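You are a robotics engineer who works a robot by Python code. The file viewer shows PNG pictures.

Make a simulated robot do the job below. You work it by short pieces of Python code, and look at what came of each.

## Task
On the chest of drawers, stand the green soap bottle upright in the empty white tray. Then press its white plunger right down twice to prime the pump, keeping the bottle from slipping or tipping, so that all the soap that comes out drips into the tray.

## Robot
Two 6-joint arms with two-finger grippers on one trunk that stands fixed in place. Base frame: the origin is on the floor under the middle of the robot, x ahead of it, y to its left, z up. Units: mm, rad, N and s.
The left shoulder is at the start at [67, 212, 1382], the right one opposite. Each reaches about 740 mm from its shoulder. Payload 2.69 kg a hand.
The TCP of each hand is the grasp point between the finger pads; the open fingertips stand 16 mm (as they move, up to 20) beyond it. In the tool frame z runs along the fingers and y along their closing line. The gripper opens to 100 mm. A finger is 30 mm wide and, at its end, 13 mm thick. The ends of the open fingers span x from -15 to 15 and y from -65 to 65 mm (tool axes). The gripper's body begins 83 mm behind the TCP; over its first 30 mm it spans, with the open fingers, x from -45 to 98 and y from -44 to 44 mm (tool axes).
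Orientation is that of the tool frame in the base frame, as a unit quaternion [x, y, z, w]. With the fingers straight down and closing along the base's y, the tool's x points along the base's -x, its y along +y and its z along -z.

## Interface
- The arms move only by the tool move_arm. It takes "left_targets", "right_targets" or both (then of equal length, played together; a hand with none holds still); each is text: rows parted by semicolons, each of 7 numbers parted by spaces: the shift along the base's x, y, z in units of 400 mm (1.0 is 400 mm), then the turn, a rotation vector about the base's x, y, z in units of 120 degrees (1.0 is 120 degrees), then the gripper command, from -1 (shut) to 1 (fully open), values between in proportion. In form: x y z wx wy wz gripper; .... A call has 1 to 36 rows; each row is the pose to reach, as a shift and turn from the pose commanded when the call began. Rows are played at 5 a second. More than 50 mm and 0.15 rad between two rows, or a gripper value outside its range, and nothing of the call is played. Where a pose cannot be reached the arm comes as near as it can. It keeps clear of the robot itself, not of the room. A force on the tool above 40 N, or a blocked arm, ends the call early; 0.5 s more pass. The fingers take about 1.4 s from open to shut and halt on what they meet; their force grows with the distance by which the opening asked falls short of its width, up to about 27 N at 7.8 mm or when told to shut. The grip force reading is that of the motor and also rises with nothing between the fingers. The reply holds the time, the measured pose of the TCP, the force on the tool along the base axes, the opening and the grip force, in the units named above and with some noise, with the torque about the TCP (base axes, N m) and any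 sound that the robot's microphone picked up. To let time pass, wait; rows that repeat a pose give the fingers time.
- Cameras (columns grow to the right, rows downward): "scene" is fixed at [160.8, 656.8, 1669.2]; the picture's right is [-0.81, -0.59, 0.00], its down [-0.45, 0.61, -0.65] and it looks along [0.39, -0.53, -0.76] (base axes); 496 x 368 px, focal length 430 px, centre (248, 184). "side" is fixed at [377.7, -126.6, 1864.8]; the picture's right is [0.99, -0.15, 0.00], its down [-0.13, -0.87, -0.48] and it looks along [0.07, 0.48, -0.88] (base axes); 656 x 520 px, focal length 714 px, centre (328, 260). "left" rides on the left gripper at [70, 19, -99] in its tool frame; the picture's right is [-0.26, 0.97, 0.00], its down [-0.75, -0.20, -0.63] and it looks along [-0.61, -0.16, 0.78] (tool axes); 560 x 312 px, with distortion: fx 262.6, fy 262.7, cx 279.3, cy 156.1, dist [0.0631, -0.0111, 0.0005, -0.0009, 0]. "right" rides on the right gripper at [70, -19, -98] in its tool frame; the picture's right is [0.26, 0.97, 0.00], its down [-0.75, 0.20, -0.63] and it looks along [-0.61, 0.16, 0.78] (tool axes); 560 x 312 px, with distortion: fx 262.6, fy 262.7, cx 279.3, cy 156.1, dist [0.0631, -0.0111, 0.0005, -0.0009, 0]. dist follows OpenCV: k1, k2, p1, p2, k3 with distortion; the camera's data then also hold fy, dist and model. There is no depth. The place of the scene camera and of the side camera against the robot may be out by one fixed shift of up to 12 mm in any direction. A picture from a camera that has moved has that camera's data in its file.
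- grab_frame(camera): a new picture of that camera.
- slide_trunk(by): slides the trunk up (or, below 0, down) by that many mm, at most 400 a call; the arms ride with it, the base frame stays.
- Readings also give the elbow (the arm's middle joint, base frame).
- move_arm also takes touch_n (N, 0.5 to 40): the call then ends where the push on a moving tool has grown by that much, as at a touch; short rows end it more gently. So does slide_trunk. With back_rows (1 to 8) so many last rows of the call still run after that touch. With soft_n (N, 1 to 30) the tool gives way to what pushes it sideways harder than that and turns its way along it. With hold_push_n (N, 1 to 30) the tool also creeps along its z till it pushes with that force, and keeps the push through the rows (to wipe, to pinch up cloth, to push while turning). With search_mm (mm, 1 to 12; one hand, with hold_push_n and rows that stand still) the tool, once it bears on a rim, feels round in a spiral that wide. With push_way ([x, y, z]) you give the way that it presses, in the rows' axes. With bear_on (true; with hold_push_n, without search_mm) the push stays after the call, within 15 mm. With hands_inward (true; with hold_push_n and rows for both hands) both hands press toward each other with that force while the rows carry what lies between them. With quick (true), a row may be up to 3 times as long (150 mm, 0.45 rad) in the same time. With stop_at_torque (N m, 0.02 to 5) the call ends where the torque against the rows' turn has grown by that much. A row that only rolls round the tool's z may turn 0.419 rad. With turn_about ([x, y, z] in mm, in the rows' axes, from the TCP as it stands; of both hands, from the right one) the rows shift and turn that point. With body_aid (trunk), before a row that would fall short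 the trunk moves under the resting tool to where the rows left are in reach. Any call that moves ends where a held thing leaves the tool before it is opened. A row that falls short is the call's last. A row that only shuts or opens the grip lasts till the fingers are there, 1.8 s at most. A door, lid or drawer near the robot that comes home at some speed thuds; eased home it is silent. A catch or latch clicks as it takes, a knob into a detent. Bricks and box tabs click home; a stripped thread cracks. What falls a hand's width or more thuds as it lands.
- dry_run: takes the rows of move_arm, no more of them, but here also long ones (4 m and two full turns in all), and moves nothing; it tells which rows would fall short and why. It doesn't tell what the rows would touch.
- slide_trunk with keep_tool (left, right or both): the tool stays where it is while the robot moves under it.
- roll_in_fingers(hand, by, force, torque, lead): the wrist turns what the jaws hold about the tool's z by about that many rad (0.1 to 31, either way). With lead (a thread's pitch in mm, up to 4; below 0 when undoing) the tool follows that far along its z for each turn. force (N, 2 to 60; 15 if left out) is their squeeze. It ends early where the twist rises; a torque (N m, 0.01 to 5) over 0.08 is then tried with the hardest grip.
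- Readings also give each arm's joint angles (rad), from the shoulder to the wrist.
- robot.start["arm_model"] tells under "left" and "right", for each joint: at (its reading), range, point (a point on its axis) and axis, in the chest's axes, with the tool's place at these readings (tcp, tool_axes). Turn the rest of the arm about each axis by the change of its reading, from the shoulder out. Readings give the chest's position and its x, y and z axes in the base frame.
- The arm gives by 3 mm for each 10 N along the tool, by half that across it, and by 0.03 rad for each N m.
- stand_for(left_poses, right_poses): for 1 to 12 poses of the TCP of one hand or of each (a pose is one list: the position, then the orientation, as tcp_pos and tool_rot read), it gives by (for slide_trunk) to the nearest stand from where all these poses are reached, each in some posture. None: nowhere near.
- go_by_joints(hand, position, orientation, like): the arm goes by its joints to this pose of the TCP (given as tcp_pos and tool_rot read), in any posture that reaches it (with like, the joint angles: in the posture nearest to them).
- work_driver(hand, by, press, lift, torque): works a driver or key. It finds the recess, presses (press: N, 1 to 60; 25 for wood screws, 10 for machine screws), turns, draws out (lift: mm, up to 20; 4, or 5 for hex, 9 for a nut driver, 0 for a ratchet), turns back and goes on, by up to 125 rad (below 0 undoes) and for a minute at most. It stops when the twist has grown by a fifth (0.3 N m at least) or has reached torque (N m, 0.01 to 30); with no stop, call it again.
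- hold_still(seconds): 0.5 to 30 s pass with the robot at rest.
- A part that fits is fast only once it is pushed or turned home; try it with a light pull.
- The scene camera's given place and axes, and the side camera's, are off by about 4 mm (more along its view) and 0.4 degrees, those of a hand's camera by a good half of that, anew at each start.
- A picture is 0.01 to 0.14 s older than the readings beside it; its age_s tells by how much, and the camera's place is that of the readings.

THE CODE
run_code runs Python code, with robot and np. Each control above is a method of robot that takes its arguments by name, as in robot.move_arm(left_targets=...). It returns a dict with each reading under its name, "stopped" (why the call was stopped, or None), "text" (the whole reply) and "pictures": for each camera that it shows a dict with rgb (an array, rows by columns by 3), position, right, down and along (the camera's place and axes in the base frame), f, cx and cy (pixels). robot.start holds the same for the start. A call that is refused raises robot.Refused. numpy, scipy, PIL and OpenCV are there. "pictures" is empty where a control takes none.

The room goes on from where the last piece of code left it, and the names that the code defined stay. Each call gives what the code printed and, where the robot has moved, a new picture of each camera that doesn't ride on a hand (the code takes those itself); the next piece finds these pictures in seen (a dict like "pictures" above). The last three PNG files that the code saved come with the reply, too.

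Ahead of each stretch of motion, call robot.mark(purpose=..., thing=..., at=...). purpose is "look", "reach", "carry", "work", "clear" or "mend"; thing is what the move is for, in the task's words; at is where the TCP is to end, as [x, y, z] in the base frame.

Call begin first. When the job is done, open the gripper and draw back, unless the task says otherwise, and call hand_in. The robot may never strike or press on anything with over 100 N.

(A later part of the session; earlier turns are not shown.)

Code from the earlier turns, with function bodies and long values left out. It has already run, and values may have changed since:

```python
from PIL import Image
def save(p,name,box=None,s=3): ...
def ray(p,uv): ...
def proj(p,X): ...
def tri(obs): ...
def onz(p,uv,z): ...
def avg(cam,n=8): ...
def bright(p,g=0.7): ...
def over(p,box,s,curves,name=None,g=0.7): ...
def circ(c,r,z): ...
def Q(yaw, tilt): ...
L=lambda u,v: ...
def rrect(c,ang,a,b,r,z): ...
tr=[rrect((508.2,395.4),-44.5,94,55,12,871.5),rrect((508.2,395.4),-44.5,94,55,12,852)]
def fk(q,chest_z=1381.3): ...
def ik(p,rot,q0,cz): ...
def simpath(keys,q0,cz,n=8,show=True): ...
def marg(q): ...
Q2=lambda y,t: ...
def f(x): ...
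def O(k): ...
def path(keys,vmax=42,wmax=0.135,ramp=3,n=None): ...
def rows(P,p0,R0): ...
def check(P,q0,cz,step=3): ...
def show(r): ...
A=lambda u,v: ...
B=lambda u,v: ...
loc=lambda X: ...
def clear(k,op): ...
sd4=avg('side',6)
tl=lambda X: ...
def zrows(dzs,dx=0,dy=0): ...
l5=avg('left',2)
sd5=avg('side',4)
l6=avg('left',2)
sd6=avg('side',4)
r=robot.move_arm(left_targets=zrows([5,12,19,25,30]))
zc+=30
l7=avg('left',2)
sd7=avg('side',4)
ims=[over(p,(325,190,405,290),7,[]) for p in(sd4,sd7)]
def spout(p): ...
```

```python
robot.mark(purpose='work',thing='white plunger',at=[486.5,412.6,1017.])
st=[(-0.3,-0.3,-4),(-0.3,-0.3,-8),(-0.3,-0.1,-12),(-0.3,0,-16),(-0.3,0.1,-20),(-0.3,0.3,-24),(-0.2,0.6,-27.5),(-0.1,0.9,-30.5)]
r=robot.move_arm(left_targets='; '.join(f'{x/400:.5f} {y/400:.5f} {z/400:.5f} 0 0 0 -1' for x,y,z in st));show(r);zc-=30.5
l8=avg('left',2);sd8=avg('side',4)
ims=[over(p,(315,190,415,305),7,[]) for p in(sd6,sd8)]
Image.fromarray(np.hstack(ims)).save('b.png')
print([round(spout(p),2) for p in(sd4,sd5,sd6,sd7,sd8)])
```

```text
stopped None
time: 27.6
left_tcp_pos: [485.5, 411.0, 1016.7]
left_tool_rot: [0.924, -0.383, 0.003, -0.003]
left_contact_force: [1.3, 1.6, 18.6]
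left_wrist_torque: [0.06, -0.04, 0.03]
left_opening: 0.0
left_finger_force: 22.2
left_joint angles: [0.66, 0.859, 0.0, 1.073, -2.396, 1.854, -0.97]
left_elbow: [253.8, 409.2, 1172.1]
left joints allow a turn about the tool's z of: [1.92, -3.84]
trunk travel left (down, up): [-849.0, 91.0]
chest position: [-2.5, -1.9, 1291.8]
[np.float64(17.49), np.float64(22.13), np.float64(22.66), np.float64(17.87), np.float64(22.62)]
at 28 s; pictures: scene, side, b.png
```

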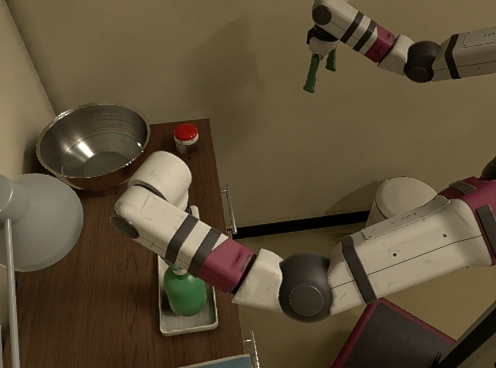

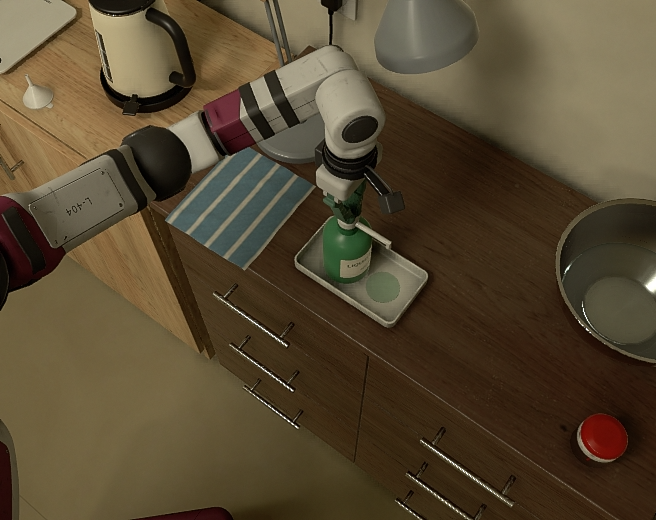

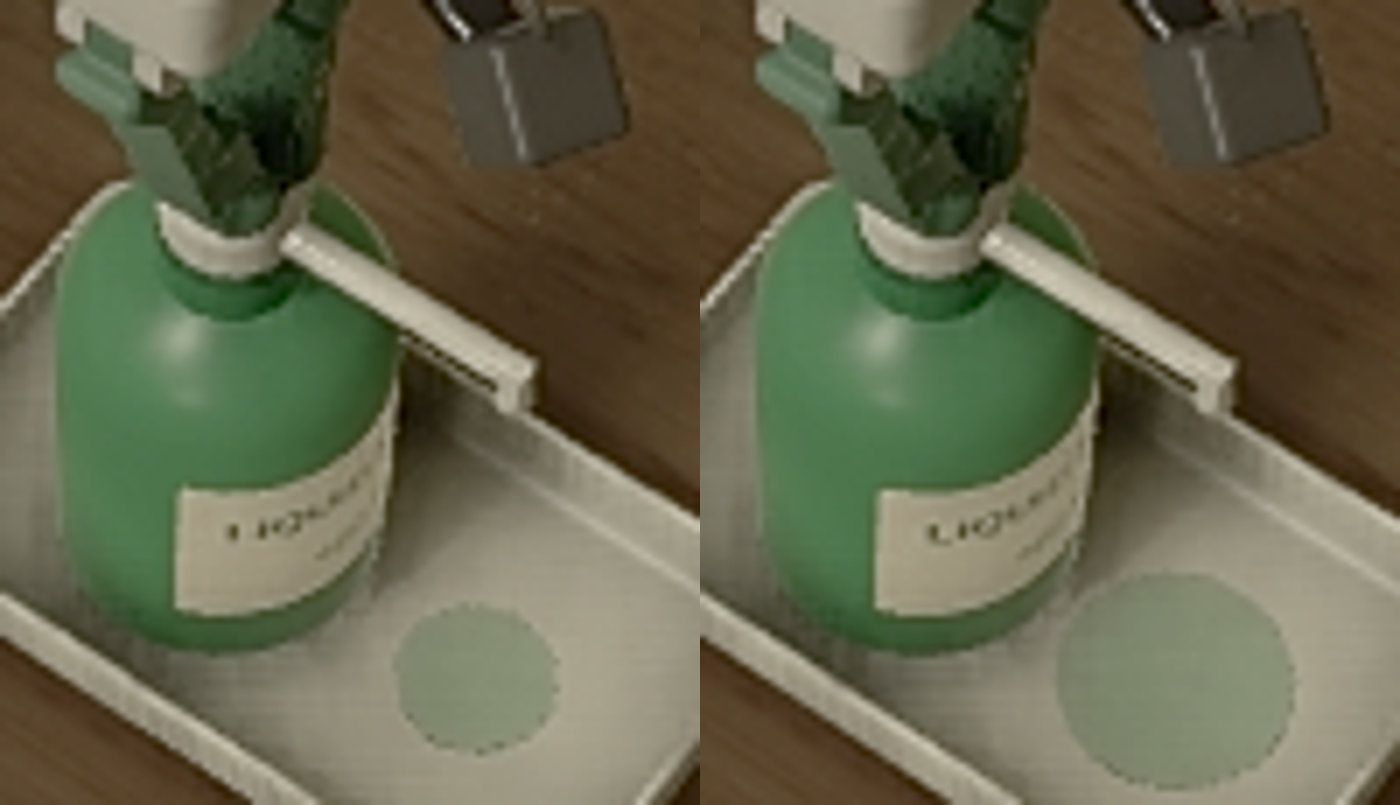

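```python
p0=np.array([486.8,413.0,1006.8]);R0=Q2(-45,0)
END=np.array([385,340,1100.])
up=np.array([[p0[0],p0[1]-min(0.9,d*0.08),p0[2]+d,-45,0,-1,0] for d in(5,12,20,29,40)])
P5=path([list(up[-1]),[465,398,1068,-45,8,-0.3],[*END,-45,24,1]],vmax=26,ramp=2)
P5=np.vstack([up,P5])
check(P5,r['left_joint angles'],1291.8,1)
print([clear(k,50*(k[5]+1)).min() for k in P5[4:]])
rw=rows(P5,p0,R0);d=robot.dry_run(left_targets=rw);print(d['text'])
if 'every row is in reach' in d['text']:
    robot.mark(purpose='clear',thing='white plunger',at=[float(x) for x in END])
    r=robot.move_arm(left_targets=rw);show(r)
    sd9=avg('side',4);sc9=avg('scene',4)
    cb=(487.3,412.5)
    over(sd9,(280,180,450,340),6,tr[:1]+[circ(cb,39,856),circ(cb,12.5,1012)],'a.png')
    print(spout(sd9))
```

```text
0 [ 486.8  412.6 1011.8  -45.     0.    -1.     0. ] q [ 0.65  0.85  0.    1.08 -2.4   1.85 -0.97] e 0.0 m 0.15 dq 0.01 elb [ 252.  408. 1171.] wr [ 487.  413. 1217.]
1 [ 486.8  412.1 1018.8  -45.     0.    -1.     0. ] q [ 0.66  0.86  0.    1.09 -2.39  1.87 -0.96] e 0.0 m 0.14 dq 0.02 elb [ 253.  409. 1174.] wr [ 487.  412. 1224.]
2 [ 486.8  412.1 1026.8  -45.     0.    -1.     0. ] q [ 0.67  0.87  0.    1.09 -2.38  1.89 -0.96] e 0.0 m 0.12 dq 0.02 elb [ 254.  410. 1177.] wr [ 487.  412. 1232.]
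3 [ 486.8  412.1 1035.8  -45.     0.    -1.     0. ] q [ 0.68  0.88  0.    1.1  -2.38  1.91 -0.95] e 0.0 m 0.1 dq 0.02 elb [ 255.  411. 1181.] wr [ 487.  412. 1241.]
4 [ 486.8  412.1 1046.8  -45.     0.    -1.     0. ] q [ 0.7   0.89  0.    1.11 -2.37  1.93 -0.95] e 0.0 m 0.07 dq 0.03 elb [ 257.  413. 1186.] wr [ 487.  412. 1252.]
5 [ 479.8  407.7 1054.8  -45.     2.9   -0.7    0. ] q [ 0.66  0.93  0.    1.18 -2.27  1.92 -0.9 ] e 0.0 m 0.08 dq 0.1 elb [ 245.  422. 1186.] wr [ 472.  415. 1260.]
6 [ 464.3  397.5 1068.4  -45.     8.2   -0.3    0. ] q [ 0.57  1.01  0.    1.31 -2.08  1.88 -0.8 ] e 0.0 m 0.13 dq 0.18 elb [ 222.  439. 1188.] wr [ 444.  418. 1271.]
7 [ 447.3  385.8 1078.7  -45.    12.7    0.1    0. ] q [ 0.48  1.08  0.    1.44 -1.92  1.8  -0.71] e 0.0 m 0.21 dq 0.16 elb [ 197.  455. 1193.] wr [ 415.  418. 1279.]
8 [ 429.9  373.5 1087.6  -45.    16.8    0.4    0. ] q [ 0.38  1.16  0.    1.56 -1.78  1.7  -0.64] e 0.0 m 0.31 dq 0.14 elb [ 172.  469. 1201.] wr [ 388.  415. 1284.]
9 [ 412.2  360.6 1094.6  -45.    20.2    0.7    0. ] q [ 0.28  1.25  0.    1.67 -1.66  1.57 -0.57] e 0.0 m 0.44 dq 0.13 elb [ 147.  481. 1215.] wr [ 362.  411. 1287.]
10 [ 394.1  347.  1098.9  -45.    22.9    0.9    0. ] q [ 0.16  1.35  0.    1.79 -1.55  1.42 -0.52] e 0.0 m 0.59 dq 0.15 elb [ 123.  491. 1235.] wr [ 338.  403. 1288.]
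11 [ 385.  340. 1100.  -45.   24.    1.    0.] q [ 0.1   1.4   0.    1.84 -1.51  1.34 -0.5 ] e 0.0 m 0.67 dq 0.08 elb [ 113.  495. 1247.] wr [ 326.  399. 1287.]
[np.float64(14.0), np.float64(21.0), np.float64(34.0), np.float64(43.0), np.float64(52.0), np.float64(62.0), np.float64(73.0), np.float64(79.0)]
every row is in reach
stopped None
time: 30.5
left_tcp_pos: [385.1, 339.9, 1100.7]
left_tool_rot: [0.905, -0.374, 0.191, 0.076]
left_contact_force: [0.3, -0.3, -0.9]
left_wrist_torque: [-0.01, 0.01, 0.02]
left_opening: 99.9
left_finger_force: 0.0
left_joint angles: [0.105, 1.405, 0.0, 1.847, -1.513, 1.34, -0.487]
left_elbow: [114.7, 492.7, 1248.7]
left joints allow a turn about the tool's z of: [2.443, -3.491]
trunk travel left (down, up): [-849.0, 91.0]
chest position: [-0.2, 0.1, 1291.8]
17.836556962025316
at 30 s; pictures: scene, side, a.png
```

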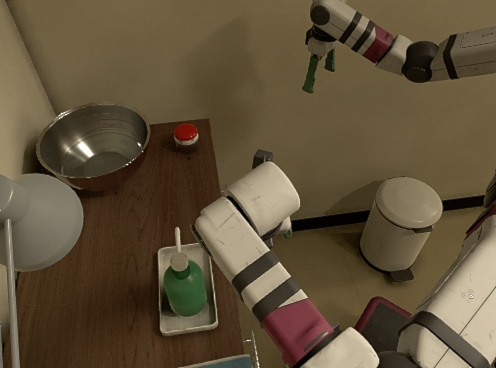

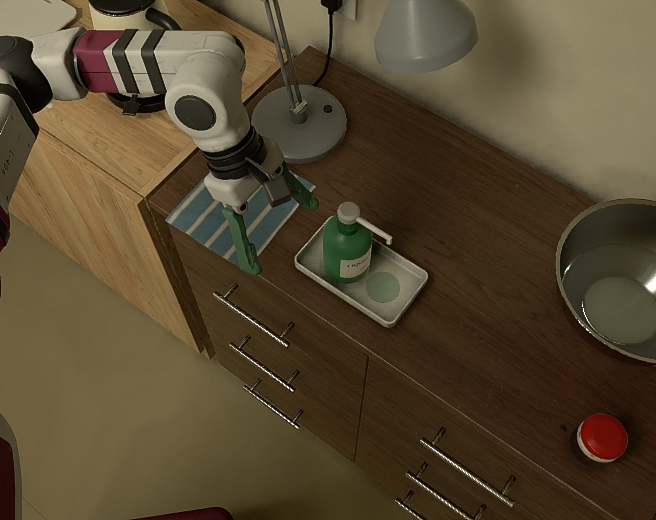

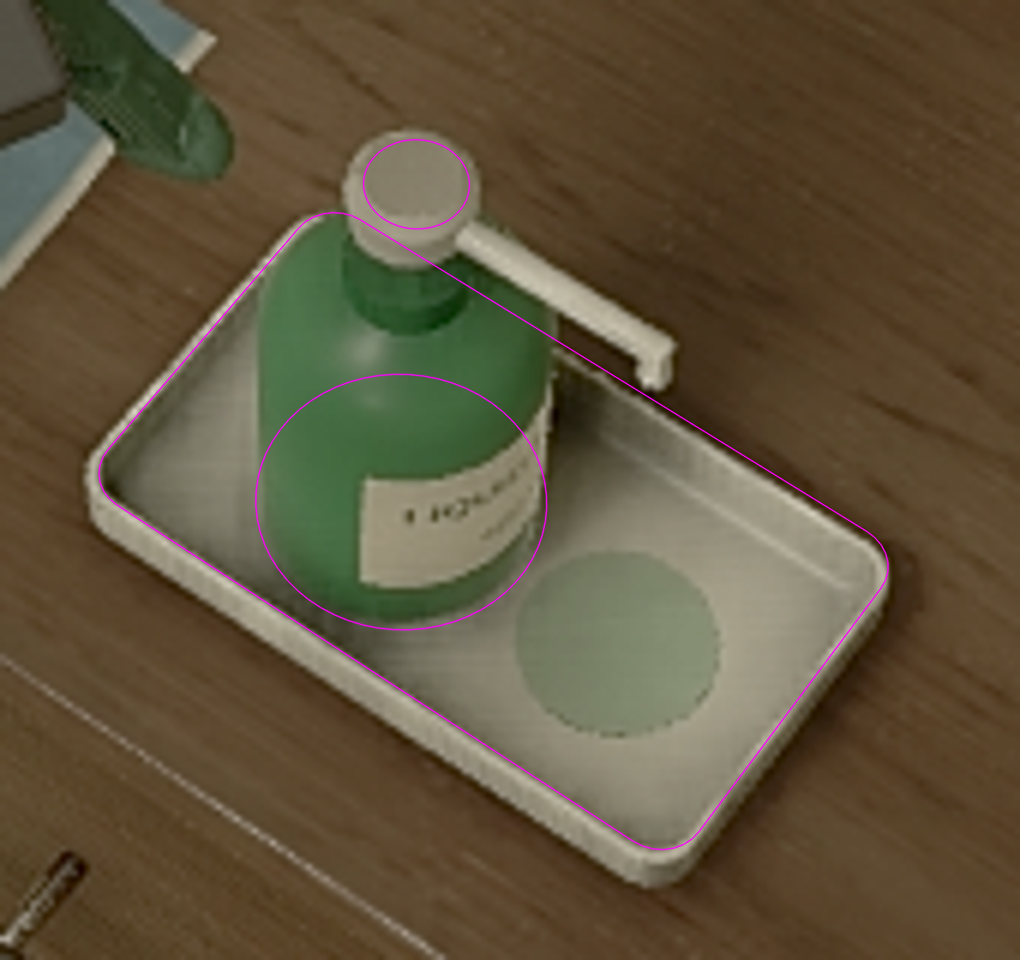

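Request:
hand_in()

```text
Handed in.
```

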